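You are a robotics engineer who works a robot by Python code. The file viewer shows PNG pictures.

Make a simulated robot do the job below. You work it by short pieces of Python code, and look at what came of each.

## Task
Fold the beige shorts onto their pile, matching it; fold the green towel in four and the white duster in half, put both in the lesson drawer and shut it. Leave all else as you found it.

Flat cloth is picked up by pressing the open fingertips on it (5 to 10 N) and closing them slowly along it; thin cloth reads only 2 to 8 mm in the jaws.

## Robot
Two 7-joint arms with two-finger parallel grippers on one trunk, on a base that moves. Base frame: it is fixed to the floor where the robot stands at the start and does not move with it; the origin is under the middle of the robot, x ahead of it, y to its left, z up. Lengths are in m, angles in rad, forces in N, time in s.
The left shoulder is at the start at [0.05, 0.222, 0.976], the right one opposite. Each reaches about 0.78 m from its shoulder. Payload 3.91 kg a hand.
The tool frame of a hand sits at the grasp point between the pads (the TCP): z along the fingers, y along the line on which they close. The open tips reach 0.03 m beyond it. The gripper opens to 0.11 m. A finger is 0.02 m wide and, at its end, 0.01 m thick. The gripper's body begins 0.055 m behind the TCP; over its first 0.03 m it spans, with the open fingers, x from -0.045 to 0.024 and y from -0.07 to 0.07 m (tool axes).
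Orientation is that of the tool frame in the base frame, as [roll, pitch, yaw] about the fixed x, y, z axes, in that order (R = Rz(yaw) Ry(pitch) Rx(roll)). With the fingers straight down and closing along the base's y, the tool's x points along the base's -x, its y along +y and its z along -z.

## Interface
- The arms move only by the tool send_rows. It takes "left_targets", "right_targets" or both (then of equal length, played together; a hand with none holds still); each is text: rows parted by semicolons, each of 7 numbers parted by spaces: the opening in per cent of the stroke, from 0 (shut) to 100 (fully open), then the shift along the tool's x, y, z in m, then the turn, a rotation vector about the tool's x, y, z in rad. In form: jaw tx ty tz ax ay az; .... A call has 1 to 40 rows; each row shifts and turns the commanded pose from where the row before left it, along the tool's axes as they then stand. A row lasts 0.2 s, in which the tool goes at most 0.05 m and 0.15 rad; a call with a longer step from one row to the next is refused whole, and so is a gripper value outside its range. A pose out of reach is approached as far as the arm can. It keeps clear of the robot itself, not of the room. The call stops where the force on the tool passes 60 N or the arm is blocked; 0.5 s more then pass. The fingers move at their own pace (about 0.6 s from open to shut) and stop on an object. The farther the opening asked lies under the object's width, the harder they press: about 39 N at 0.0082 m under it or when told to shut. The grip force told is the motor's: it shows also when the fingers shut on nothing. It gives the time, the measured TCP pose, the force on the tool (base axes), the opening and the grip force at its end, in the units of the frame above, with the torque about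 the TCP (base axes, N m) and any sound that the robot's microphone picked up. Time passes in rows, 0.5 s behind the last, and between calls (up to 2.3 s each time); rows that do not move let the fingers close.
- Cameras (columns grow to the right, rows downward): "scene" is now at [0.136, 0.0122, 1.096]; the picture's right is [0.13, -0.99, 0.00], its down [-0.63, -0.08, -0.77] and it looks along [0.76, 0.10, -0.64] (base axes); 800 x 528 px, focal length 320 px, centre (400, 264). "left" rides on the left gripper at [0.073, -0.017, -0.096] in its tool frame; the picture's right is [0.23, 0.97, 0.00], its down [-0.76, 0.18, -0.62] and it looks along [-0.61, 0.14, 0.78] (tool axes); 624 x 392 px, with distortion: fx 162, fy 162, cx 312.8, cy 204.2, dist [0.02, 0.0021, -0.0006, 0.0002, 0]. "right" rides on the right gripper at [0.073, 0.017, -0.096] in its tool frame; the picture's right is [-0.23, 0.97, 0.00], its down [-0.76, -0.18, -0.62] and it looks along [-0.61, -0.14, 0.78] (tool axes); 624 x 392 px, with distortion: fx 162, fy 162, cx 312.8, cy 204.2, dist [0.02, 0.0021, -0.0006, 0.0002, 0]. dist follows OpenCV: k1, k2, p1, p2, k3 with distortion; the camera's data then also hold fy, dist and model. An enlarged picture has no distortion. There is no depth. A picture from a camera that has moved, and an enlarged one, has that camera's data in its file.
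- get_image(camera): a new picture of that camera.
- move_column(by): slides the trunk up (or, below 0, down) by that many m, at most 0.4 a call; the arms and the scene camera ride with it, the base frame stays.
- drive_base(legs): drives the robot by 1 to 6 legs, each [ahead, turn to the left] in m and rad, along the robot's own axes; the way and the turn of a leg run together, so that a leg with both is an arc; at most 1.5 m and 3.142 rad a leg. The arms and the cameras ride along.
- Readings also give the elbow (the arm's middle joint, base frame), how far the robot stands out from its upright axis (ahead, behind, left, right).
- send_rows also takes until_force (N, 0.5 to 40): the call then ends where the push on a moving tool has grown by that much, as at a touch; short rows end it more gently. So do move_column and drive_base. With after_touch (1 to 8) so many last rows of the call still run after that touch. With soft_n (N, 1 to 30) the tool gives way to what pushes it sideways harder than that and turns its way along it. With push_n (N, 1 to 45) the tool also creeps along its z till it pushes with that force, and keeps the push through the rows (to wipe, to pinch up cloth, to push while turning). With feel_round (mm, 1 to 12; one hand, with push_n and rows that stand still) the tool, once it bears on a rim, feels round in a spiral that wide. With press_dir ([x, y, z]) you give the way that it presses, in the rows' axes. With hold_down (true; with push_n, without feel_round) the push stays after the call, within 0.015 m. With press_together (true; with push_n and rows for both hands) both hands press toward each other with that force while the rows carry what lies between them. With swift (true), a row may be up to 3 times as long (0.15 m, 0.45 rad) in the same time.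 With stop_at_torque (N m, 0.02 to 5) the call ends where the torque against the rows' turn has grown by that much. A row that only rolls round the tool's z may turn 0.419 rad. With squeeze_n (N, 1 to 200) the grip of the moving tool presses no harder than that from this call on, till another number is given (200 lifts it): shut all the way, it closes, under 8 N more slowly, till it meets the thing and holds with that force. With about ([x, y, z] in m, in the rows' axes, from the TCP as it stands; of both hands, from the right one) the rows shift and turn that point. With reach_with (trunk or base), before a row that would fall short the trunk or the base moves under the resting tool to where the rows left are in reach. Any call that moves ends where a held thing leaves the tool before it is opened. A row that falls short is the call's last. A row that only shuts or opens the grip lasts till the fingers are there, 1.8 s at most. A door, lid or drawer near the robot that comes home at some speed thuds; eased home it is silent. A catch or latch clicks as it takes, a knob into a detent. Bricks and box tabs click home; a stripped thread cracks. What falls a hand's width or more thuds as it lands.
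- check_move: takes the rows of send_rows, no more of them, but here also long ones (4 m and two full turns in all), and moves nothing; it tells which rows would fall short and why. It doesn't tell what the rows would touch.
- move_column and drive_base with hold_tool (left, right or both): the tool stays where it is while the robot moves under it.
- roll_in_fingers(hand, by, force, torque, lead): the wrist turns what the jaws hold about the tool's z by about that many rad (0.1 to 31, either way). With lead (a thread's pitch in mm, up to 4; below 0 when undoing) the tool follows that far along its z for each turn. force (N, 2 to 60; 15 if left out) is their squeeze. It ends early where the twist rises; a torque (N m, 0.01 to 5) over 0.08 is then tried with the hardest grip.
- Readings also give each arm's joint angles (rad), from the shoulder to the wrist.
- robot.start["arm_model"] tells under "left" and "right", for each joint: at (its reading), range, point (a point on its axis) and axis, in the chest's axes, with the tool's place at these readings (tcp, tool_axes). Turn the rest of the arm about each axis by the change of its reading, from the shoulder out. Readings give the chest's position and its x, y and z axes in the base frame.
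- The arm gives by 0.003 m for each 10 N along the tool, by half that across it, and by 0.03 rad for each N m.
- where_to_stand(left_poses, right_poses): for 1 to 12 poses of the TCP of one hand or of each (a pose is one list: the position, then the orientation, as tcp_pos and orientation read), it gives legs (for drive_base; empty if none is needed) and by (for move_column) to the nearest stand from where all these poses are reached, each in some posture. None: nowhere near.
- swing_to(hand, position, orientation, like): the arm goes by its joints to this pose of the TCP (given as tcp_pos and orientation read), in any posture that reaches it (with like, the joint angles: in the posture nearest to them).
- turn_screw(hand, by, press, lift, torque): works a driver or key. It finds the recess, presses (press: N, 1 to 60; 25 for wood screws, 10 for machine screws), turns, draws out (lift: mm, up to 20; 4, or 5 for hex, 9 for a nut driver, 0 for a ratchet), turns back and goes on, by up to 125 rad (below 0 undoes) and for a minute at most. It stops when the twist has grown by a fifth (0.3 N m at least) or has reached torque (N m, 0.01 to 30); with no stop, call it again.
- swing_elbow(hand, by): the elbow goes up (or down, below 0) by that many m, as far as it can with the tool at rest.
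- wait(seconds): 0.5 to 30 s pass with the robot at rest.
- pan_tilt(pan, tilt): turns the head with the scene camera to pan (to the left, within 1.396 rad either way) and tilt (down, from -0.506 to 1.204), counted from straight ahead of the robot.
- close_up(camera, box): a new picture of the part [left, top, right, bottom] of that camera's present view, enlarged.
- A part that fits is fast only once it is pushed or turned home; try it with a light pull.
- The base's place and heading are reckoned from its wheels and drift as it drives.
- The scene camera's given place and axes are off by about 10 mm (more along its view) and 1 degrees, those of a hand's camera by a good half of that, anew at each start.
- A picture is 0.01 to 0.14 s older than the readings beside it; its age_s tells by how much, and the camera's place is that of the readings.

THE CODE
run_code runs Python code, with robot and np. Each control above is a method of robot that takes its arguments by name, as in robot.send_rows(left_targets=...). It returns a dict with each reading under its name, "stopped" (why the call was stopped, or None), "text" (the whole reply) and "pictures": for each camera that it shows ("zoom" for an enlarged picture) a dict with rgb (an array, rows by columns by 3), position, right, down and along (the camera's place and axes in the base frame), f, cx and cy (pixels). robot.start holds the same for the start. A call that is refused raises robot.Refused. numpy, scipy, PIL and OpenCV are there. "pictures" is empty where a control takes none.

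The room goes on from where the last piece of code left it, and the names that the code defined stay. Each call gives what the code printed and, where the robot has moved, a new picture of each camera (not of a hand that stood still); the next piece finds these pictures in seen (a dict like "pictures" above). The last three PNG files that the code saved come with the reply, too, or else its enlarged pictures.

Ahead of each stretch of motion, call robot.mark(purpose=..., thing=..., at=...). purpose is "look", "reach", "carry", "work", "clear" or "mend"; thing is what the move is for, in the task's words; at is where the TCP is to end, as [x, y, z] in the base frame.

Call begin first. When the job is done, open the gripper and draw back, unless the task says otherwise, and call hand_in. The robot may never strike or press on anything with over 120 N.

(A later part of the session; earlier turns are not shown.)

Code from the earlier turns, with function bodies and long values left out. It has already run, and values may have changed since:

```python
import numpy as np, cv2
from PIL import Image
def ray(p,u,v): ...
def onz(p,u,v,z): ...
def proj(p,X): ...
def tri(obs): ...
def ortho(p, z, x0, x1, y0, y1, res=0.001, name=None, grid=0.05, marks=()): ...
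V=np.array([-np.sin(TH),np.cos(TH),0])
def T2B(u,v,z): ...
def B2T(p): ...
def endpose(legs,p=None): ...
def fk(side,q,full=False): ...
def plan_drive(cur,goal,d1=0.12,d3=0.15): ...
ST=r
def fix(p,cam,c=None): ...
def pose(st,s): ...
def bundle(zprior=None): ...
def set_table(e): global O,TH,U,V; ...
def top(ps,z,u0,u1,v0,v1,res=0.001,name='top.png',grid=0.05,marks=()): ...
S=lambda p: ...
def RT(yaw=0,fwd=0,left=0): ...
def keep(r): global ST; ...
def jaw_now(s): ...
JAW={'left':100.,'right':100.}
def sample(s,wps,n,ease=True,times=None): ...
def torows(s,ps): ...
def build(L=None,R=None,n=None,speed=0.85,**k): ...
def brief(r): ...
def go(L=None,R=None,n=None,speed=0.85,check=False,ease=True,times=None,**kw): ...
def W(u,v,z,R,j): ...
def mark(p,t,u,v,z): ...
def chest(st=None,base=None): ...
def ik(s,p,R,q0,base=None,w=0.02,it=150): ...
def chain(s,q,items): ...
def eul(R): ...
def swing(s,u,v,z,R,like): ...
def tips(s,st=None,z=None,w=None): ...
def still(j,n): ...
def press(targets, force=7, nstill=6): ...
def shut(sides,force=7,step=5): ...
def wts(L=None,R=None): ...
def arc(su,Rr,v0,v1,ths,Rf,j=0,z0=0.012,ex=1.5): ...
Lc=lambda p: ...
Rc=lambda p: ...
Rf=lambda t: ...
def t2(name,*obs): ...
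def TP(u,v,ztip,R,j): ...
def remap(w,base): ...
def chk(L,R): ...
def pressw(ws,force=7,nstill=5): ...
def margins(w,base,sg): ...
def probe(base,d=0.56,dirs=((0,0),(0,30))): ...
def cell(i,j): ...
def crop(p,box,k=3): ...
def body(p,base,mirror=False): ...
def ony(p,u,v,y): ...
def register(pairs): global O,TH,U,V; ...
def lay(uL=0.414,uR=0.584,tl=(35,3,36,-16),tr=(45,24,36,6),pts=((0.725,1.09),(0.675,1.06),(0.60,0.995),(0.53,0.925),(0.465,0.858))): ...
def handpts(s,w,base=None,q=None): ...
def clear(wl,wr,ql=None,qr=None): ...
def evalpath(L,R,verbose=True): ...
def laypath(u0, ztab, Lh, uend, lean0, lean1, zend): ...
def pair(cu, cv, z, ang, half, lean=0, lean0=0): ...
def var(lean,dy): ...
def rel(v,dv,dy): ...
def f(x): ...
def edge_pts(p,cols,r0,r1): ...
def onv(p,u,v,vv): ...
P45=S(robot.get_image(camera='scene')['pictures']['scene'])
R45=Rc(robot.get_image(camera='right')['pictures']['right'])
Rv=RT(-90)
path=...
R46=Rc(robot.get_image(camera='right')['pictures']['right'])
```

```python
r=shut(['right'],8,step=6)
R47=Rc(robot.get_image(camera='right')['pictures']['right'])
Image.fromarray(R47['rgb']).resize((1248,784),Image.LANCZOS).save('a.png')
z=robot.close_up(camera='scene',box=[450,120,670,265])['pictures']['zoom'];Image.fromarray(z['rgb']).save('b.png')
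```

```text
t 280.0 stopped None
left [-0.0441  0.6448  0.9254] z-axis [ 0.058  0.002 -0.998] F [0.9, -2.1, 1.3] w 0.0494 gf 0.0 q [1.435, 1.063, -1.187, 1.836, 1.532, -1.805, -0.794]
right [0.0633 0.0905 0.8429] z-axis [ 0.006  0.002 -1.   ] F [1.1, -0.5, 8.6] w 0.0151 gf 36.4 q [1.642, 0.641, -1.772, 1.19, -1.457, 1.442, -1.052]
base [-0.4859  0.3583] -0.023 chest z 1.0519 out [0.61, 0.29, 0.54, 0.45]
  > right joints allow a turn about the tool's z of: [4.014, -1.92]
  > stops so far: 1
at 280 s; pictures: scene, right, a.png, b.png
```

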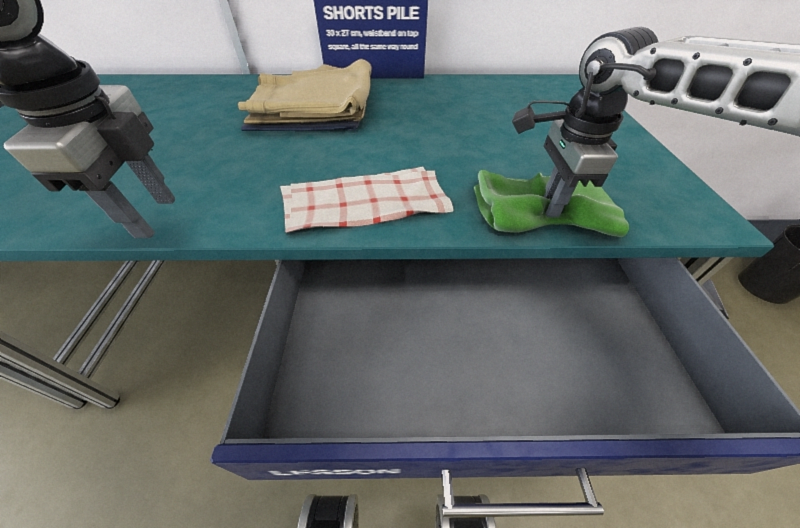

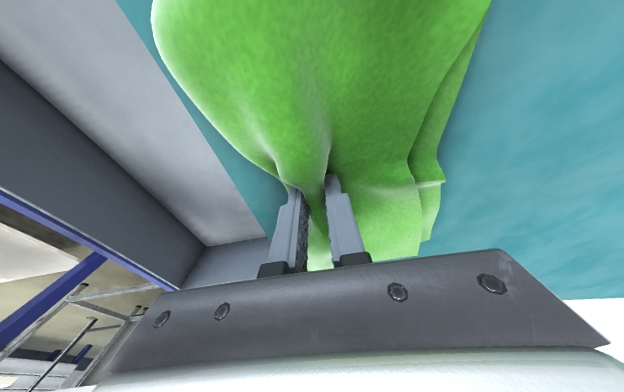

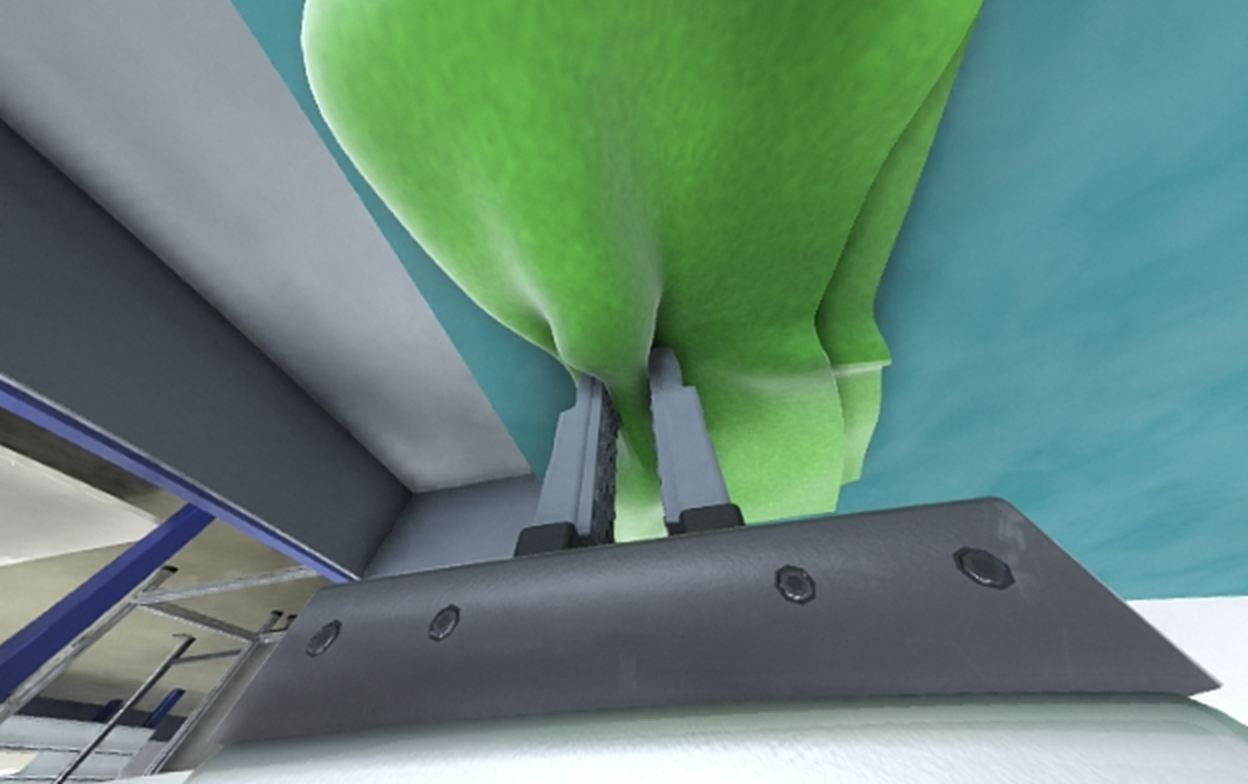

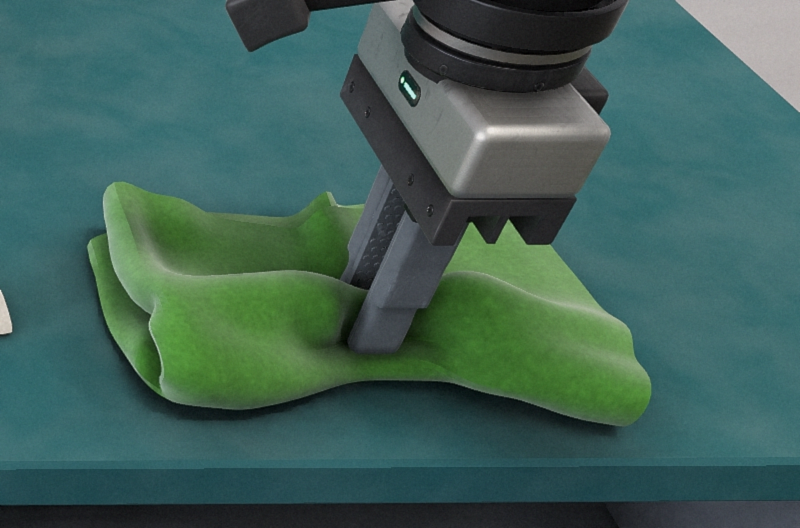

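```python
mark('carry','green towel',-0.16,0.055,0.712)
r=go(None,[TP(0.05,0.088,0.85,Rv,0),TP(0.005,0.078,0.888,Rv,0)],n=6)
R48=Rc(robot.get_image(camera='right')['pictures']['right'])
Image.fromarray(R48['rgb']).resize((1248,784),Image.LANCZOS).save('a.png')
z=robot.close_up(camera='scene',box=[450,110,730,295])['pictures']['zoom'];Image.fromarray(z['rgb']).save('b.png')
z=robot.get_image(camera='left')['pictures']['left'];Image.fromarray(z['rgb']).resize((1248,784),Image.LANCZOS).save('c.png')
```

```text
t 281.7 stopped None
left [-0.0437  0.6445  0.9252] z-axis [ 0.058  0.002 -0.998] F [0.7, -2.0, 0.8] w 0.0494 gf 0.1 q [1.435, 1.063, -1.187, 1.836, 1.532, -1.805, -0.794]
right [0.0047 0.0784 0.9141] z-axis [-0.004 -0.007 -1.   ] F [0.8, 0.7, -0.1] w 0.0148 gf 35.0 q [1.794, 0.833, -1.73, 1.511, -1.426, 1.595, -0.93]
base [-0.4858  0.3583] -0.023 chest z 1.0519 out [0.56, 0.29, 0.54, 0.5]
  > right joints allow a turn about the tool's z of: [4.014, -1.92]
  > stops so far: 1
at 282 s; pictures: scene, right, a.png, b.png, c.png
```

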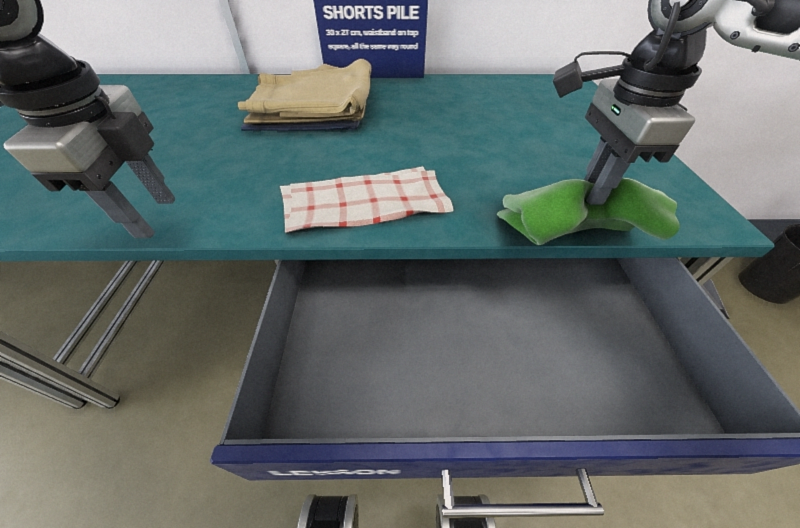

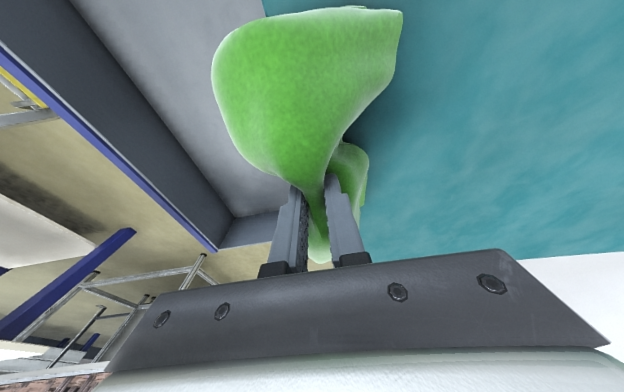

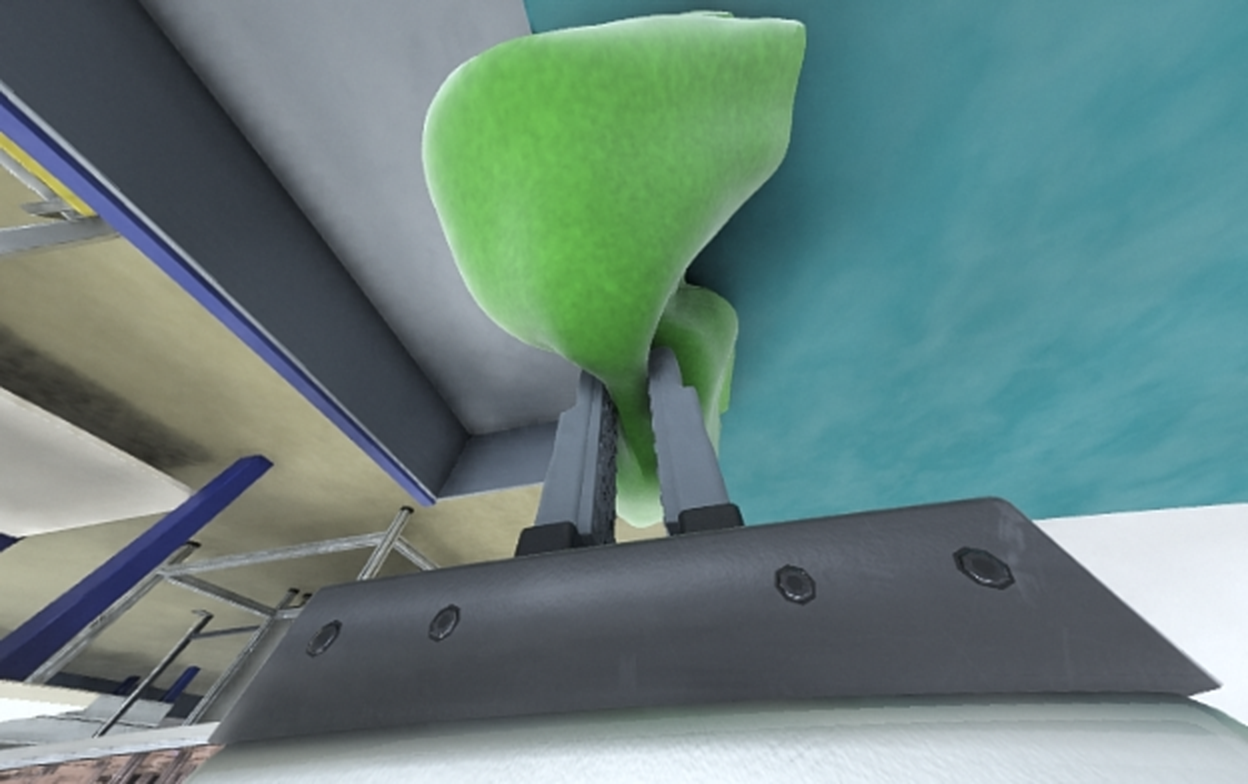

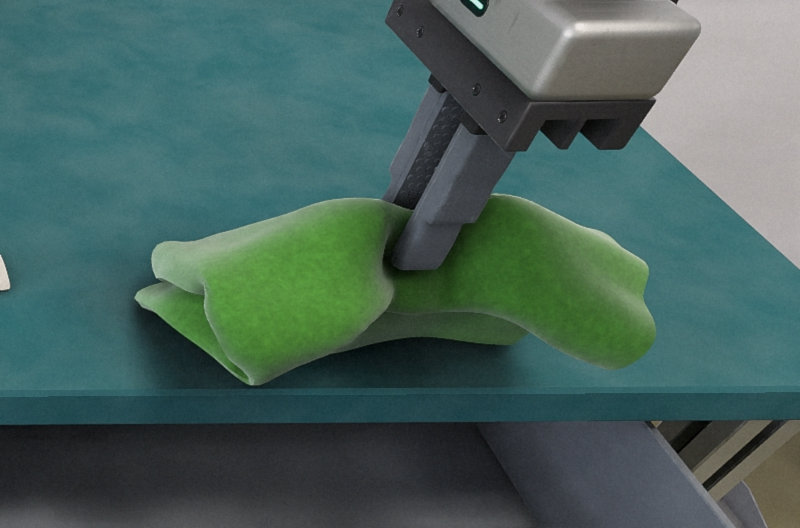

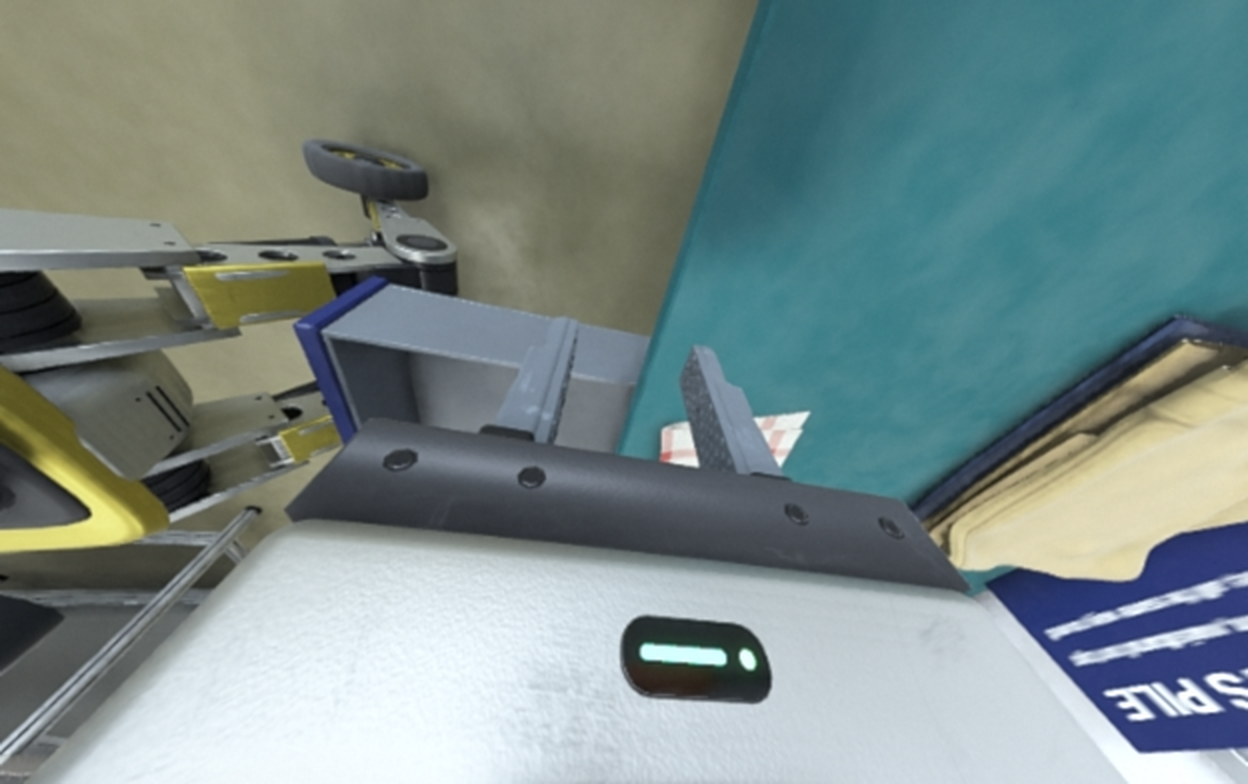

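```python
path=[TP(-0.05,0.066,0.89,RT(-90,5),0),TP(-0.088,0.058,0.86,RT(-90,11),0),TP(-0.082,0.055,0.78,RT(-90,15),0)]
r=go(None,path,check=True)
if 'every row' in r['text']:
    r=go(None,path,n=9)
    R49=Rc(robot.get_image(camera='right')['pictures']['right'])
    Image.fromarray(R49['rgb']).resize((1248,784),Image.LANCZOS).save('a.png')
    z=robot.close_up(camera='scene',box=[440,200,760,411])['pictures']['zoom'];Image.fromarray(z['rgb']).save('b.png')
```

```text
6 rows: every row is in reach
t 284.0 stopped None
left [-0.0436  0.6445  0.9252] z-axis [ 0.058  0.003 -0.998] F [0.2, -1.1, 0.7] w 0.0494 gf 0.1 q [1.435, 1.063, -1.187, 1.836, 1.532, -1.805, -0.794]
right [-0.09    0.0544  0.8087] z-axis [ 0.249  0.    -0.969] F [-0.5, -0.8, 0.3] w 0.0146 gf 34.0 q [1.642, 1.253, -1.868, 2.122, -1.874, 1.204, -0.661]
base [-0.4858  0.3583] -0.023 chest z 1.0518 out [0.49, 0.29, 0.54, 0.56]
  > right joints allow a turn about the tool's z of: [3.665, -2.269]
  > stops so far: 1
at 286 s; pictures: scene, right, a.png, b.png
```

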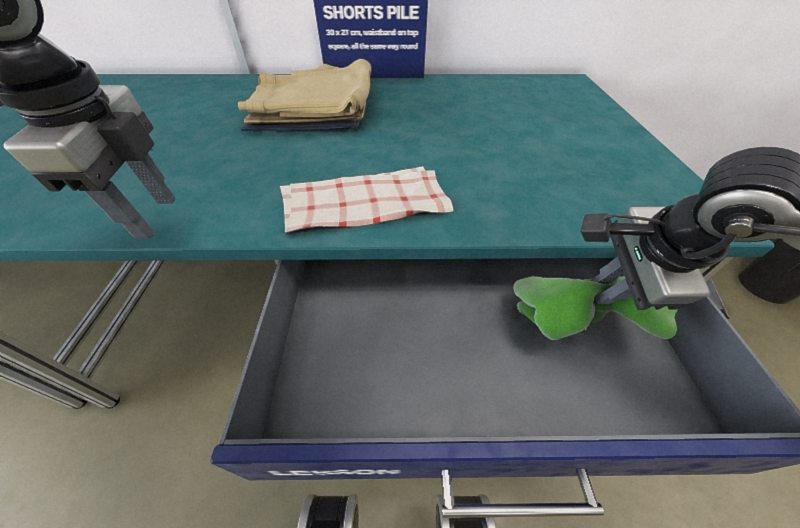

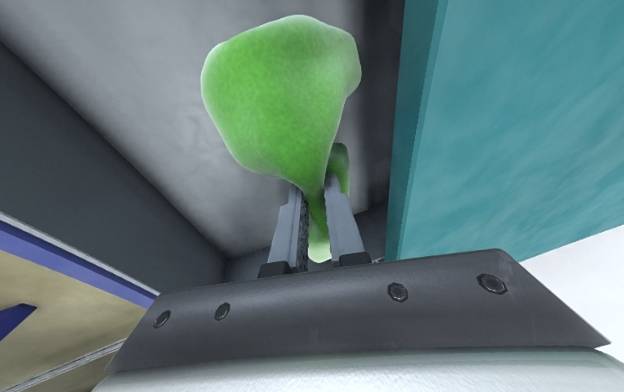

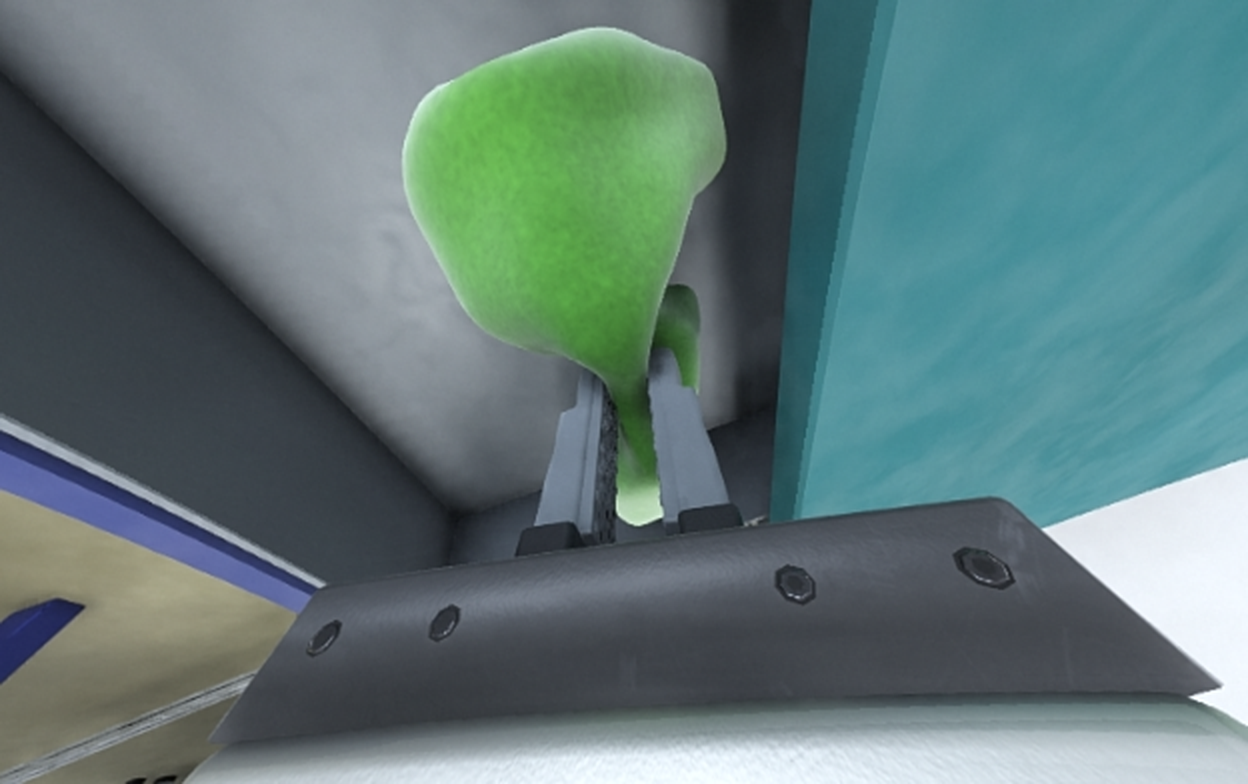

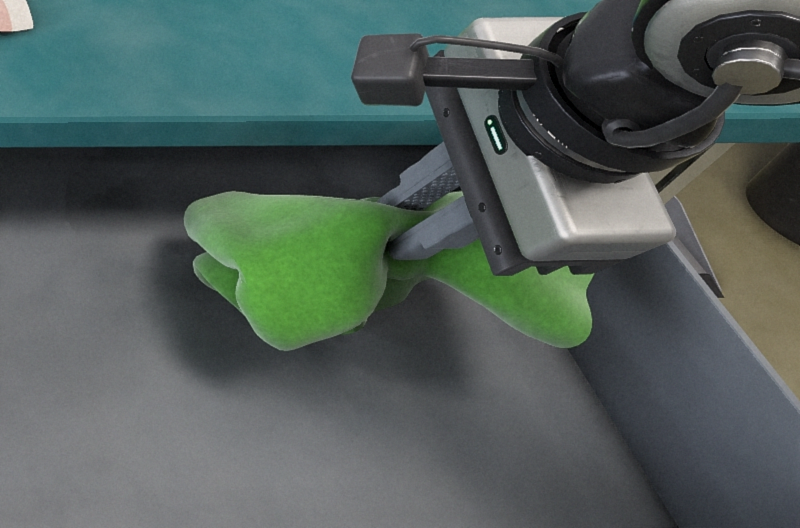

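```python
Z=S(robot.close_up(camera='scene',box=[500,260,700,392])['pictures']['zoom'])
im=Z['rgb'].astype(float);im=np.clip((im/255)**0.7*255,0,255).astype(np.uint8)
Image.fromarray(im).resize((1600,1056),Image.LANCZOS).save('a.png')
Z0=S(z)
for zz in (0.67,0.69,0.71,0.73):
    print(zz,[np.round(B2T(onz(Z0,px,py,zz)),3) for px,py in [(355,330),(408,296),(196,262)]])
print(proj(Z0,np.array([T2B(-0.082,0.055,0.78)])))
```

```text
0.67 [array([-0.084,  0.032,  0.67 ]), array([-0.057, -0.016,  0.67 ]), array([-0.027,  0.127,  0.67 ])]
0.69 [array([-0.095,  0.045,  0.69 ]), array([-0.07 , -0.001,  0.69 ]), array([-0.04 ,  0.136,  0.69 ])]
0.71 [array([-0.106,  0.058,  0.71 ]), array([-0.082,  0.014,  0.71 ]), array([-0.054,  0.145,  0.71 ])]
0.73 [array([-0.117,  0.071,  0.73 ]), array([-0.094,  0.029,  0.73 ]), array([-0.067,  0.154,  0.73 ])]
[[395.3876 233.4492   0.4682]]
at 286 s; pictures: a.png
```

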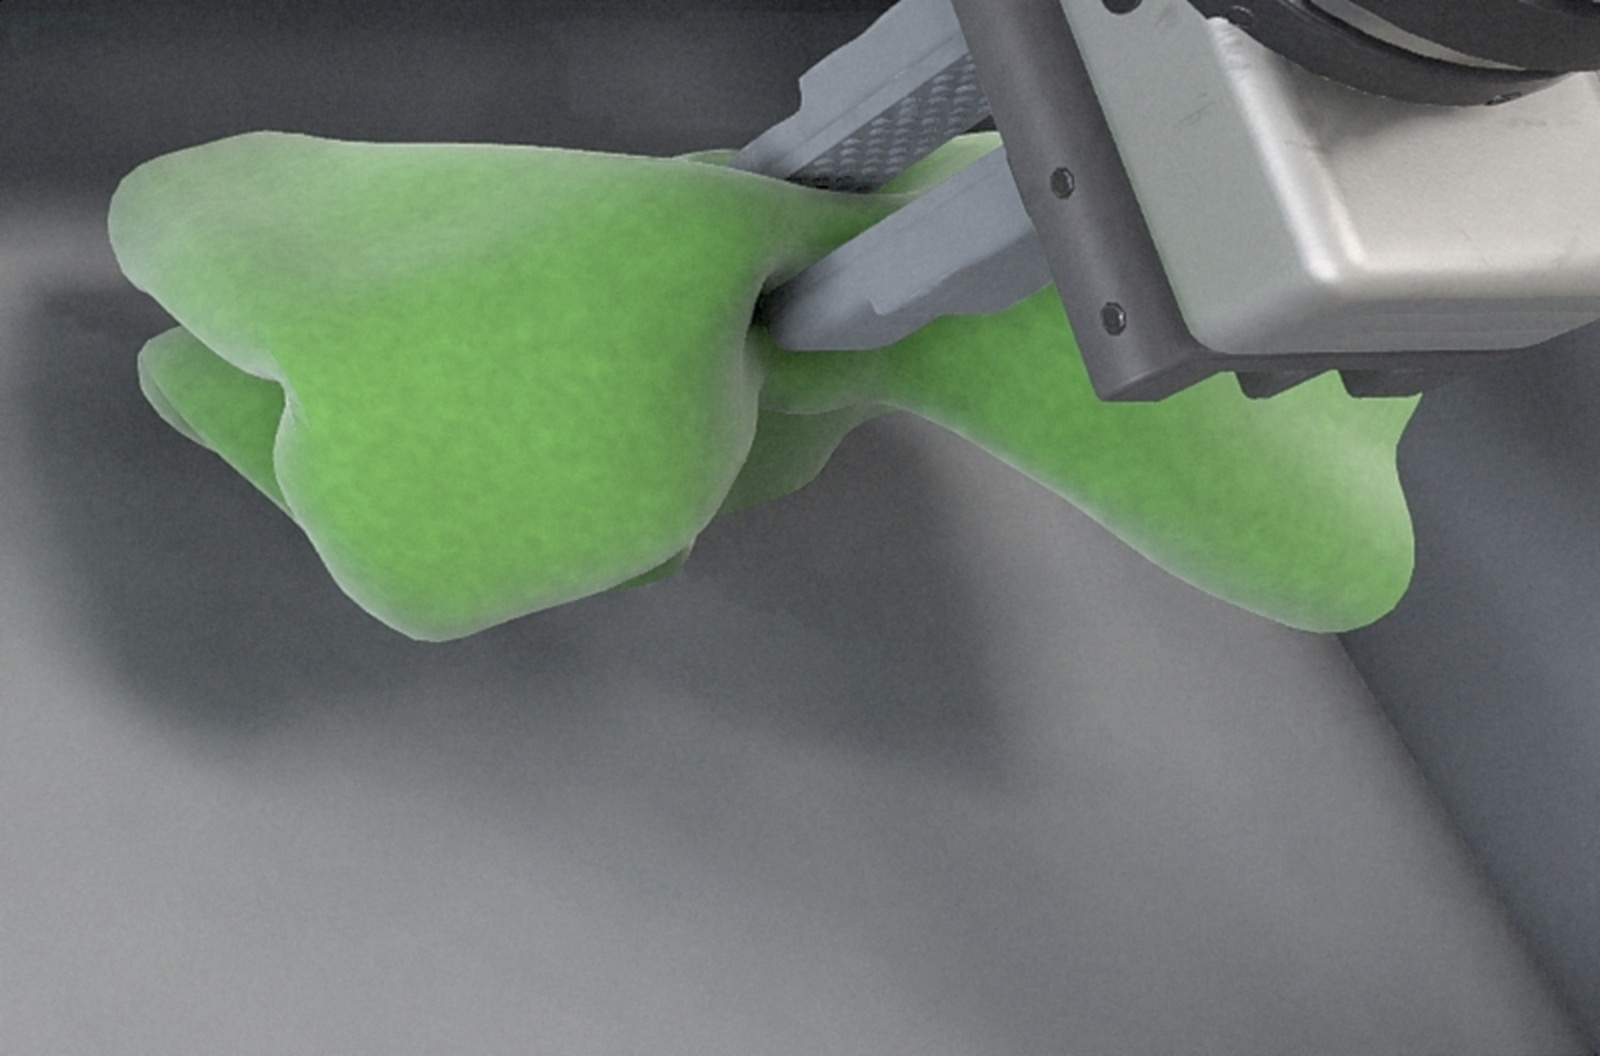

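```python
path=[TP(-0.05,0.055,0.765,RT(-90,26),0),TP(-0.062,0.055,0.738,RT(-90,25),0),TP(-0.102,0.055,0.712,RT(-90,16),0),TP(-0.145,0.055,0.69,RT(-90,5),0)]
r=go(None,path,check=True,n=13)
if 'every row' in r['text']:
    r=go(None,path,n=13)
    R50=Rc(robot.get_image(camera='right')['pictures']['right'])
    Image.fromarray(R50['rgb']).resize((1248,784),Image.LANCZOS).save('a.png')
    z=robot.close_up(camera='scene',box=[440,240,760,451])['pictures']['zoom'];Image.fromarray(z['rgb']).save('b.png')
```

```text
13 rows: every row is in reach
t 288.5 stopped None
left [-0.0437  0.6445  0.9252] z-axis [ 0.058  0.003 -0.998] F [0.6, -0.3, 0.2] w 0.0494 gf 0.0 q [1.435, 1.063, -1.189, 1.836, 1.532, -1.805, -0.794]
right [-0.1467  0.055   0.72  ] z-axis [ 0.092  0.005 -0.996] F [0.6, -1.0, 0.3] w 0.0139 gf 31.1 q [1.48, 1.236, -2.007, 2.115, -1.967, 1.089, -0.604]
base [-0.4858  0.3583] -0.023 chest z 1.052 out [0.49, 0.29, 0.54, 0.56]
  > right joints allow a turn about the tool's z of: [3.665, -2.443]
  > stops so far: 1
at 289 s; pictures: scene, right, a.png, b.png
```

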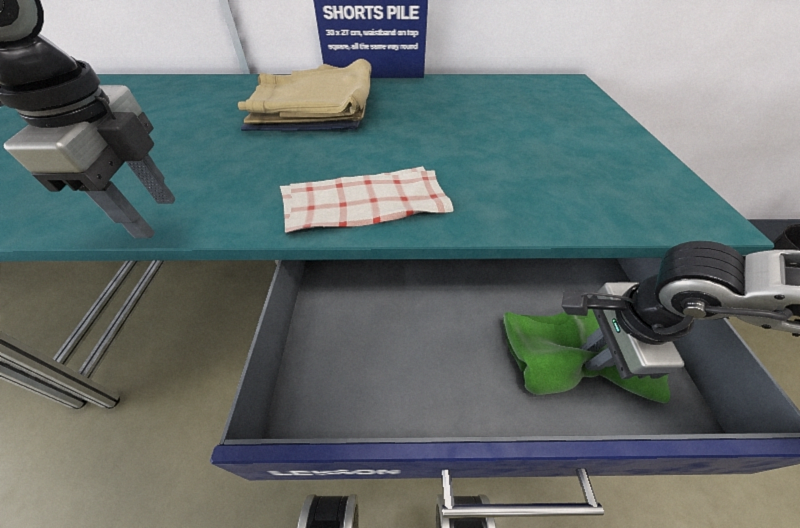

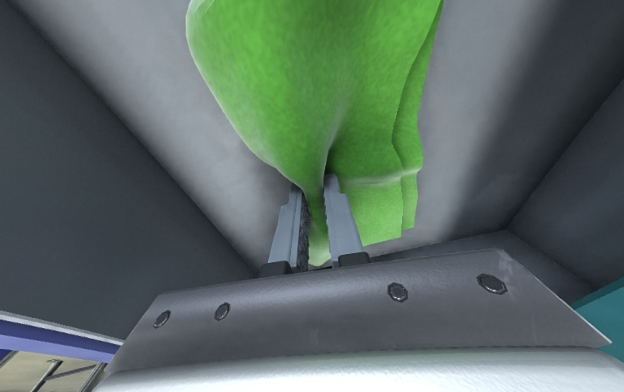

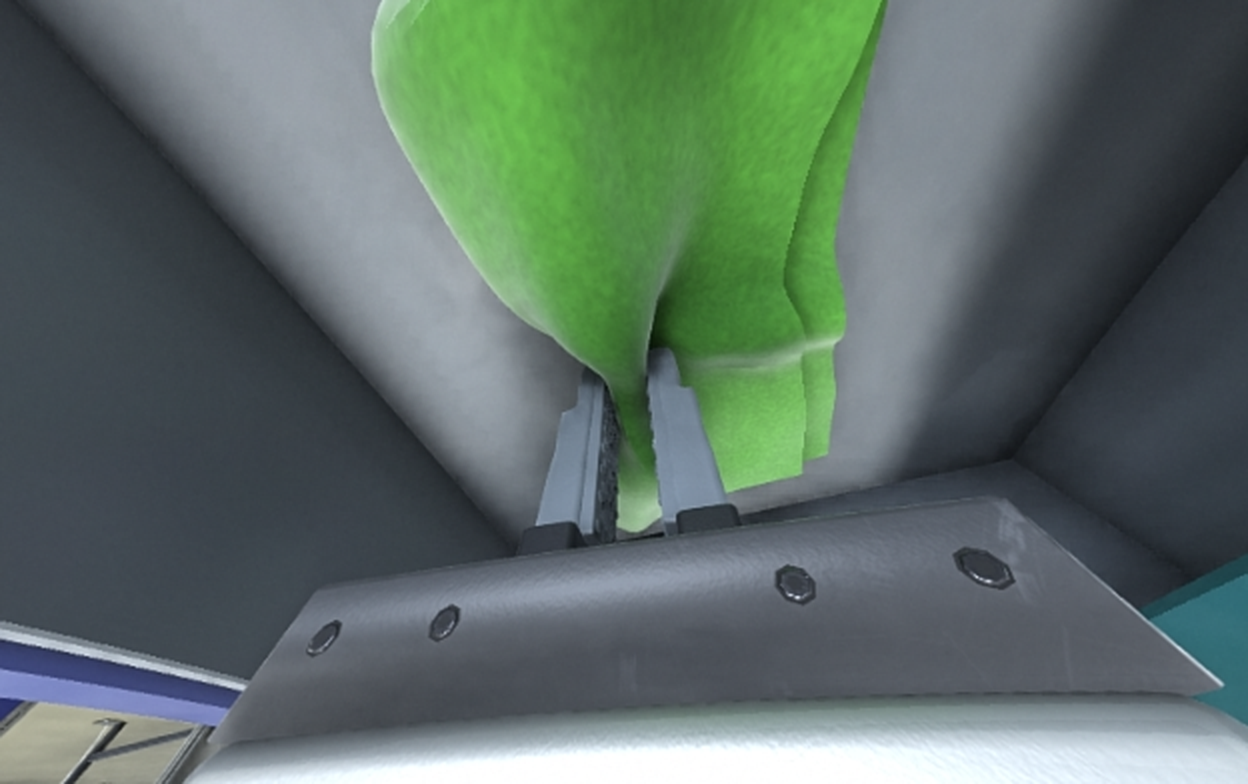

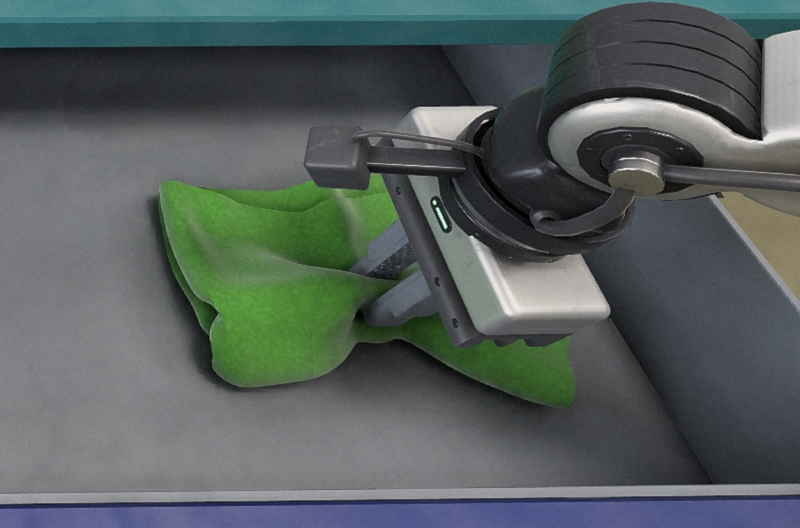

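```python
r=pressw({'right':TP(-0.149,0.055,0.681,Rv,0)},4,4)
mark('clear','green towel',-0.149,0.055,0.71)
if r['stopped'] is None:
    js=np.linspace(14,56,7)
    r=keep(robot.send_rows(right_targets='; '.join('%.1f 0 0 0 0 0 0'%j for j in js)));JAW['right']=56;brief(r)
    R51=Rc(robot.get_image(camera='right')['pictures']['right'])
    Image.fromarray(R51['rgb']).resize((1248,784),Image.LANCZOS).save('a.png')
    z=robot.close_up(camera='scene',box=[440,240,760,451])['pictures']['zoom'];Image.fromarray(z['rgb']).save('b.png')
```

```text
t 290.0 stopped None
left [-0.0438  0.6445  0.9252] z-axis [ 0.058  0.002 -0.998] F [0.6, -0.4, 0.4] w 0.0494 gf 0.1 q [1.435, 1.063, -1.189, 1.836, 1.532, -1.805, -0.794]
right [-0.1489  0.0552  0.7089] z-axis [ 0.    -0.005 -1.   ] F [0.6, -1.1, 1.5] w 0.0137 gf 30.5 q [1.464, 1.178, -2.009, 2.044, -1.876, 1.124, -0.653]
base [-0.4859  0.3583] -0.023 chest z 1.052 out [0.49, 0.29, 0.54, 0.56]
  > right joints allow a turn about the tool's z of: [3.665, -2.269]
  > stops so far: 1
t 297.4 stopped None
left [-0.0437  0.6445  0.9252] z-axis [ 0.058  0.002 -0.998] F [0.4, -0.3, 0.2] w 0.0494 gf 0.2 q [1.435, 1.063, -1.189, 1.836, 1.532, -1.805, -0.794]
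right [-0.1493  0.0552  0.7086] z-axis [-0.    -0.005 -1.   ] F [0.2, -1.0, 0.7] w 0.0614 gf 0.1 q [1.463, 1.18, -2.007, 2.044, -1.88, 1.124, -0.651]
base [-0.4858  0.3583] -0.023 chest z 1.052 out [0.49, 0.29, 0.54, 0.56]
  > right joints allow a turn about the tool's z of: [3.665, -2.269]
  > stops so far: 1
at 297 s; pictures: scene, right, a.png, b.png
```

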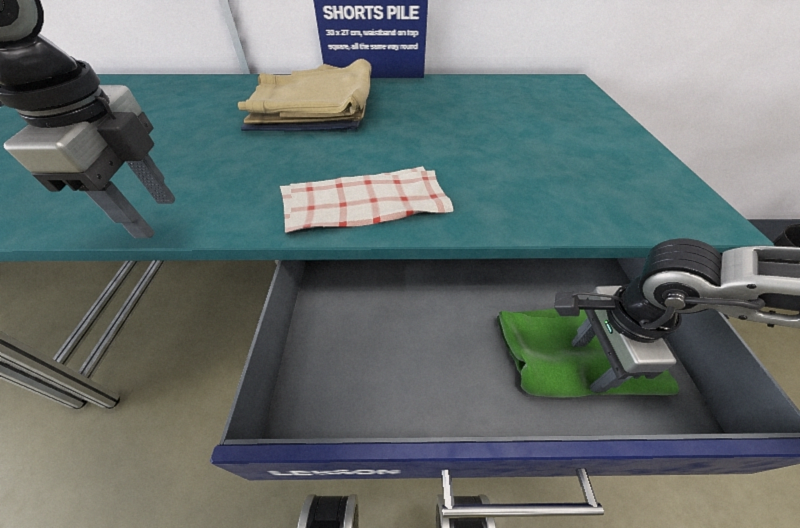

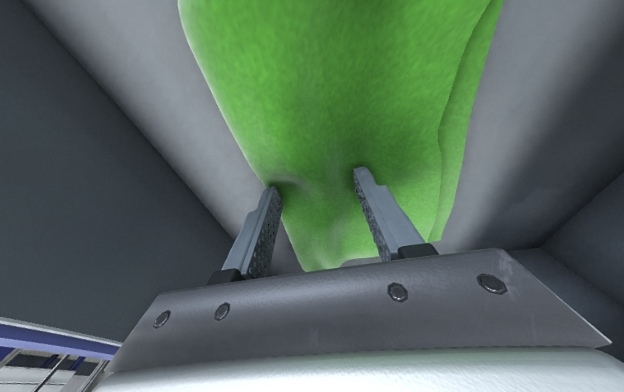

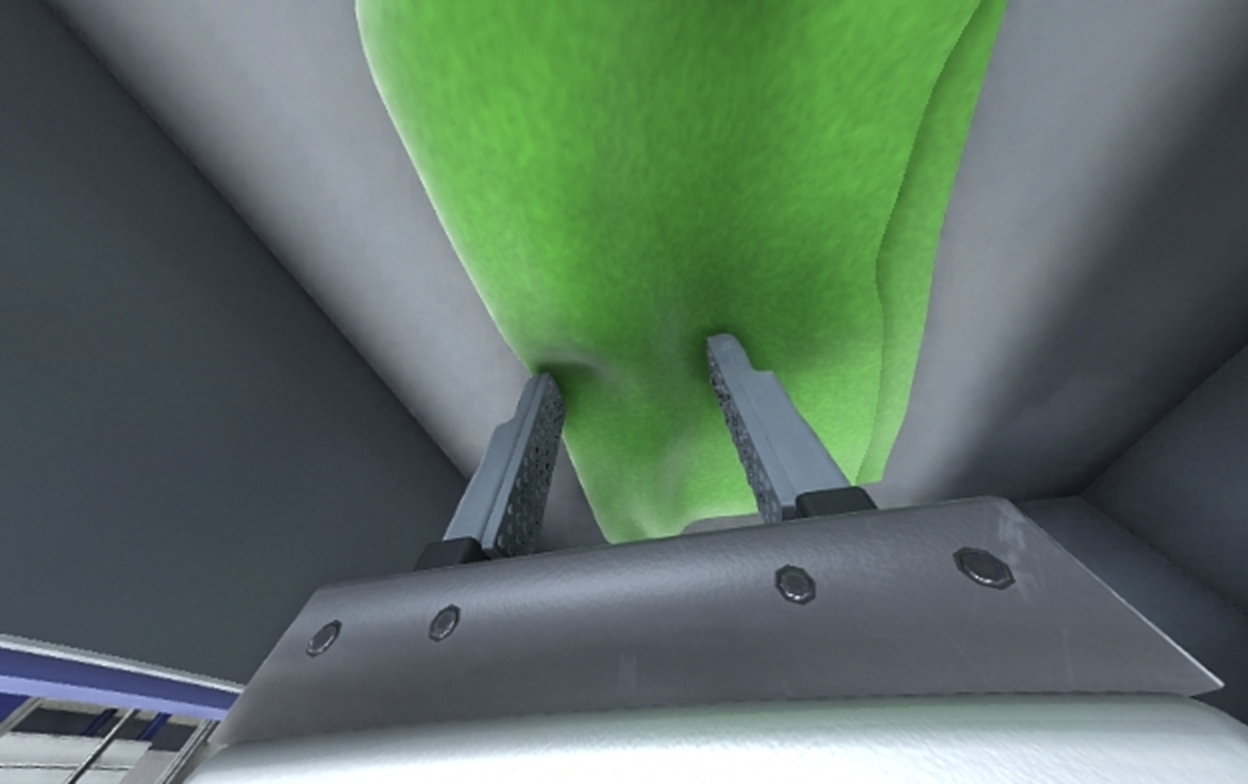

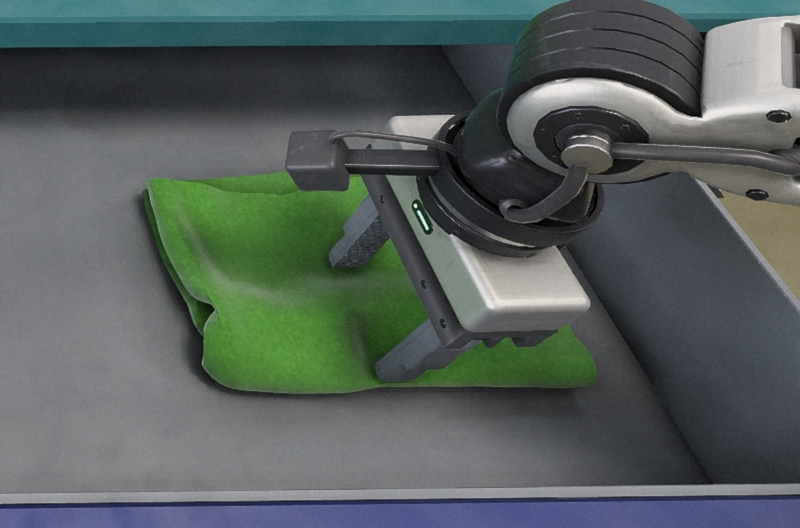

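```python
ZD=S(robot.close_up(camera='scene',box=[260,130,480,275])['pictures']['zoom'])
Image.fromarray(ZD['rgb']).resize((1600,1056),Image.LANCZOS).save('a.png')
top(ZD,0.805,-0.03,0.26,0.22,0.6,res=0.0004,name='b.png');
```

```text
at 297 s; pictures: a.png, b.png
```

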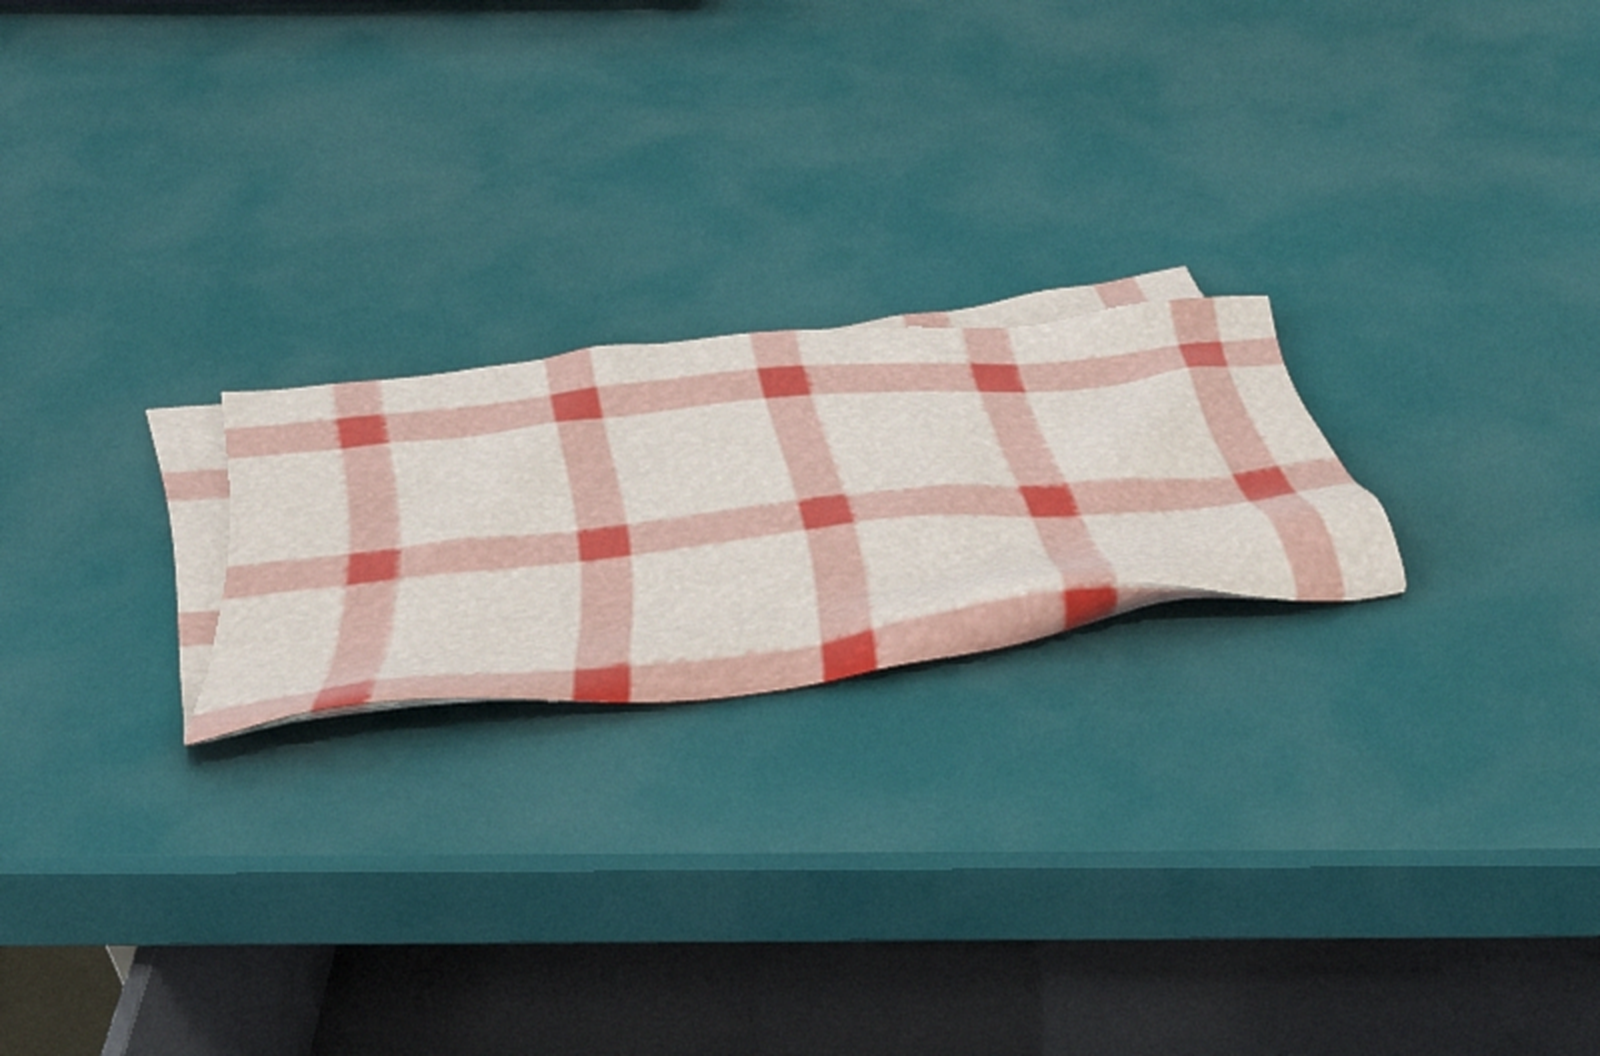

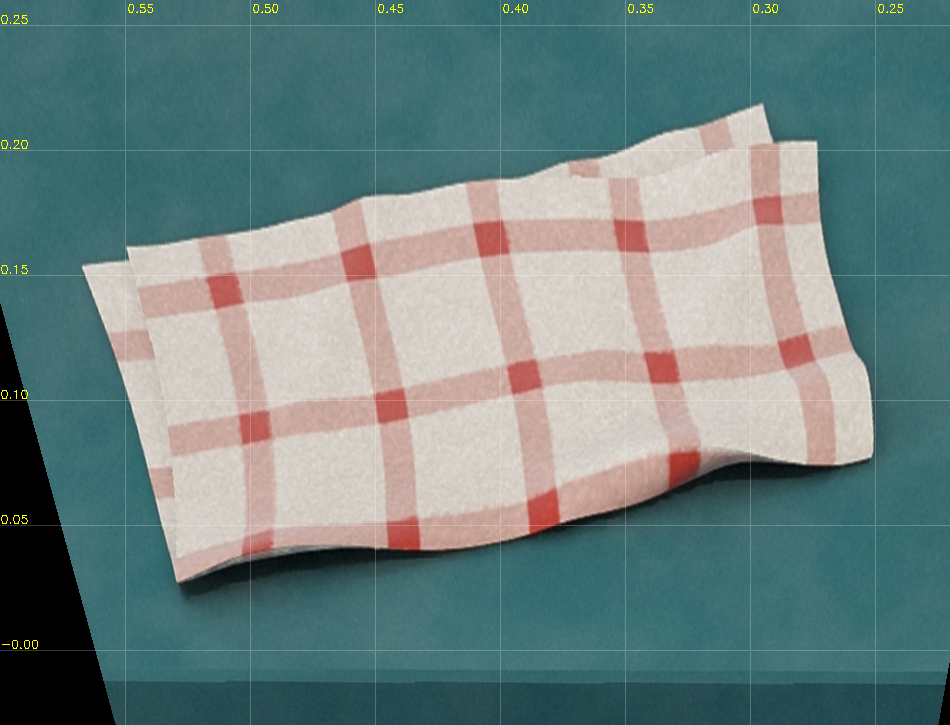

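```python
c=np.array(R45['position'])
print(proj(P45,np.array([c,c+[0,0,-0.01],c+[0,0,-0.02],c+0.02*V]))[:,:2]*2)
Rd=RT(-80)
Lp=[TP(0.03,0.56,0.885,RT(-84),44),TP(0.072,0.505,0.83,Rd,44),TP(0.072,0.505,0.806,Rd,44),TP(0.02,0.49,0.89,RT(-85,5),0),TP(-0.08,0.461,0.89,RT(-90,5),0),TP(-0.05,0.461,0.765,RT(-90,15),0),TP(-0.10,0.461,0.71,RT(-90,10),0),TP(-0.155,0.461,0.672,Rv,0)]
Rp=[TP(0.0,0.2,0.885,RT(-84),44),TP(0.108,0.287,0.83,Rd,44),TP(0.108,0.287,0.806,Rd,44),TP(0.04,0.27,0.89,RT(-85,5),0),TP(-0.08,0.24,0.89,RT(-90,5),0),TP(-0.05,0.24,0.765,RT(-90,15),0),TP(-0.10,0.24,0.71,RT(-90,10),0),TP(-0.155,0.24,0.672,Rv,0)]
r=go(Lp,Rp,check=True,times=list(range(2,10)),n=40)
```

```text
[[1107.91    236.0397]
 [1100.9102  255.3101]
 [1094.2195  273.7298]
 [1068.806   236.1842]]
40 rows: every row is in reach
at 297 s; pictures: scene
```

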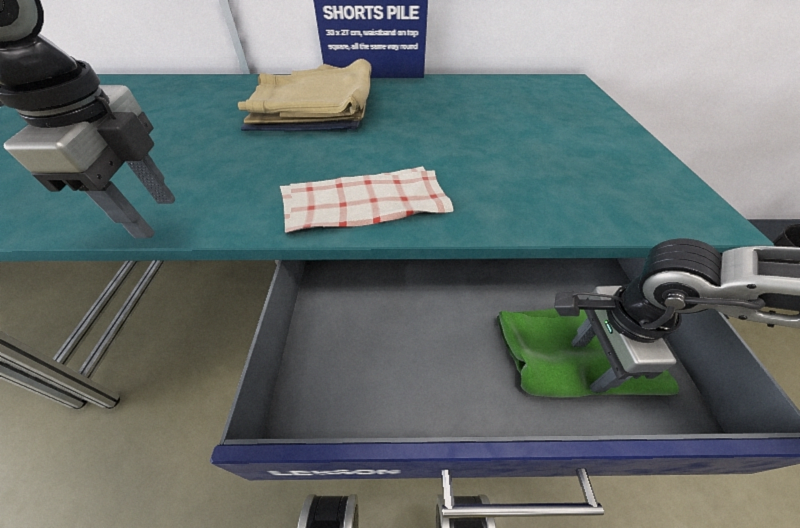

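```python
mark('reach','white duster',0.108,0.287,0.836)
pL,RL=pose(ST,'left');l0=B2T(pL+0.03*RL[:,2])
Lp=[TP(l0[0]+0.003,l0[1]-0.003,l0[2],RT(-90,3),45),TP(-0.025,0.62,0.892,RT(-88,2),44),TP(0.03,0.555,0.875,RT(-83,1),44),TP(0.072,0.505,0.832,Rd,44)]
Rp=[TP(-0.148,0.058,0.735,Rv,56),TP(-0.105,0.125,0.838,RT(-88),50),TP(0.02,0.23,0.875,RT(-83),44),TP(0.108,0.287,0.832,Rd,44)]
tt=[0.8,2.0,3.4,4.7]
r=go(Lp,Rp,check=True,times=tt)
if 'every row' in r['text']:
    r=go(Lp,Rp,times=tt)
    R52=Rc(robot.get_image(camera='right')['pictures']['right']);L52=Lc(robot.get_image(camera='left')['pictures']['left'])
    a=top(L52,0.806,-0.01,0.2,0.42,0.6,res=0.0004,name=None,marks=tips('left'));b=top(R52,0.806,0.02,0.23,0.22,0.40,res=0.0004,name=None,marks=tips('right'))
    h=min(a.shape[0],b.shape[0]);Image.fromarray(np.hstack([a[:h],b[:h]])).save('a.png')
    ZT1=S(robot.close_up(camera='scene',box=[440,260,740,458])['pictures']['zoom']);Image.fromarray(ZT1['rgb']).save('b.png')
    top(ZT1,0.677,-0.26,0.02,-0.13,0.25,res=0.0005,name='c.png')
```

```text
19 rows: every row is in reach
t 301.6 stopped None
left [0.0725 0.5049 0.8617] z-axis [-0.     0.005 -1.   ] F [0.6, 0.0, 1.4] w 0.0494 gf 0.3 q [1.419, 0.435, -1.293, 1.175, 1.358, -1.716, -0.665]
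right [0.1073 0.2876 0.8621] z-axis [-0.002  0.002 -1.   ] F [-0.2, -0.9, 0.3] w 0.0494 gf 0.1 q [1.614, 0.002, -1.714, 0.609, -1.426, 1.527, -1.168]
base [-0.4858  0.3583] -0.023 chest z 1.0519 out [0.66, 0.29, 0.4, 0.29]
  > left joints allow a turn about the tool's z of: [2.269, -3.84]
  > right joints allow a turn about the tool's z of: [4.189, -1.745]
  > stops so far: 1
at 302 s; pictures: scene, right, left, a.png, b.png, c.png
```

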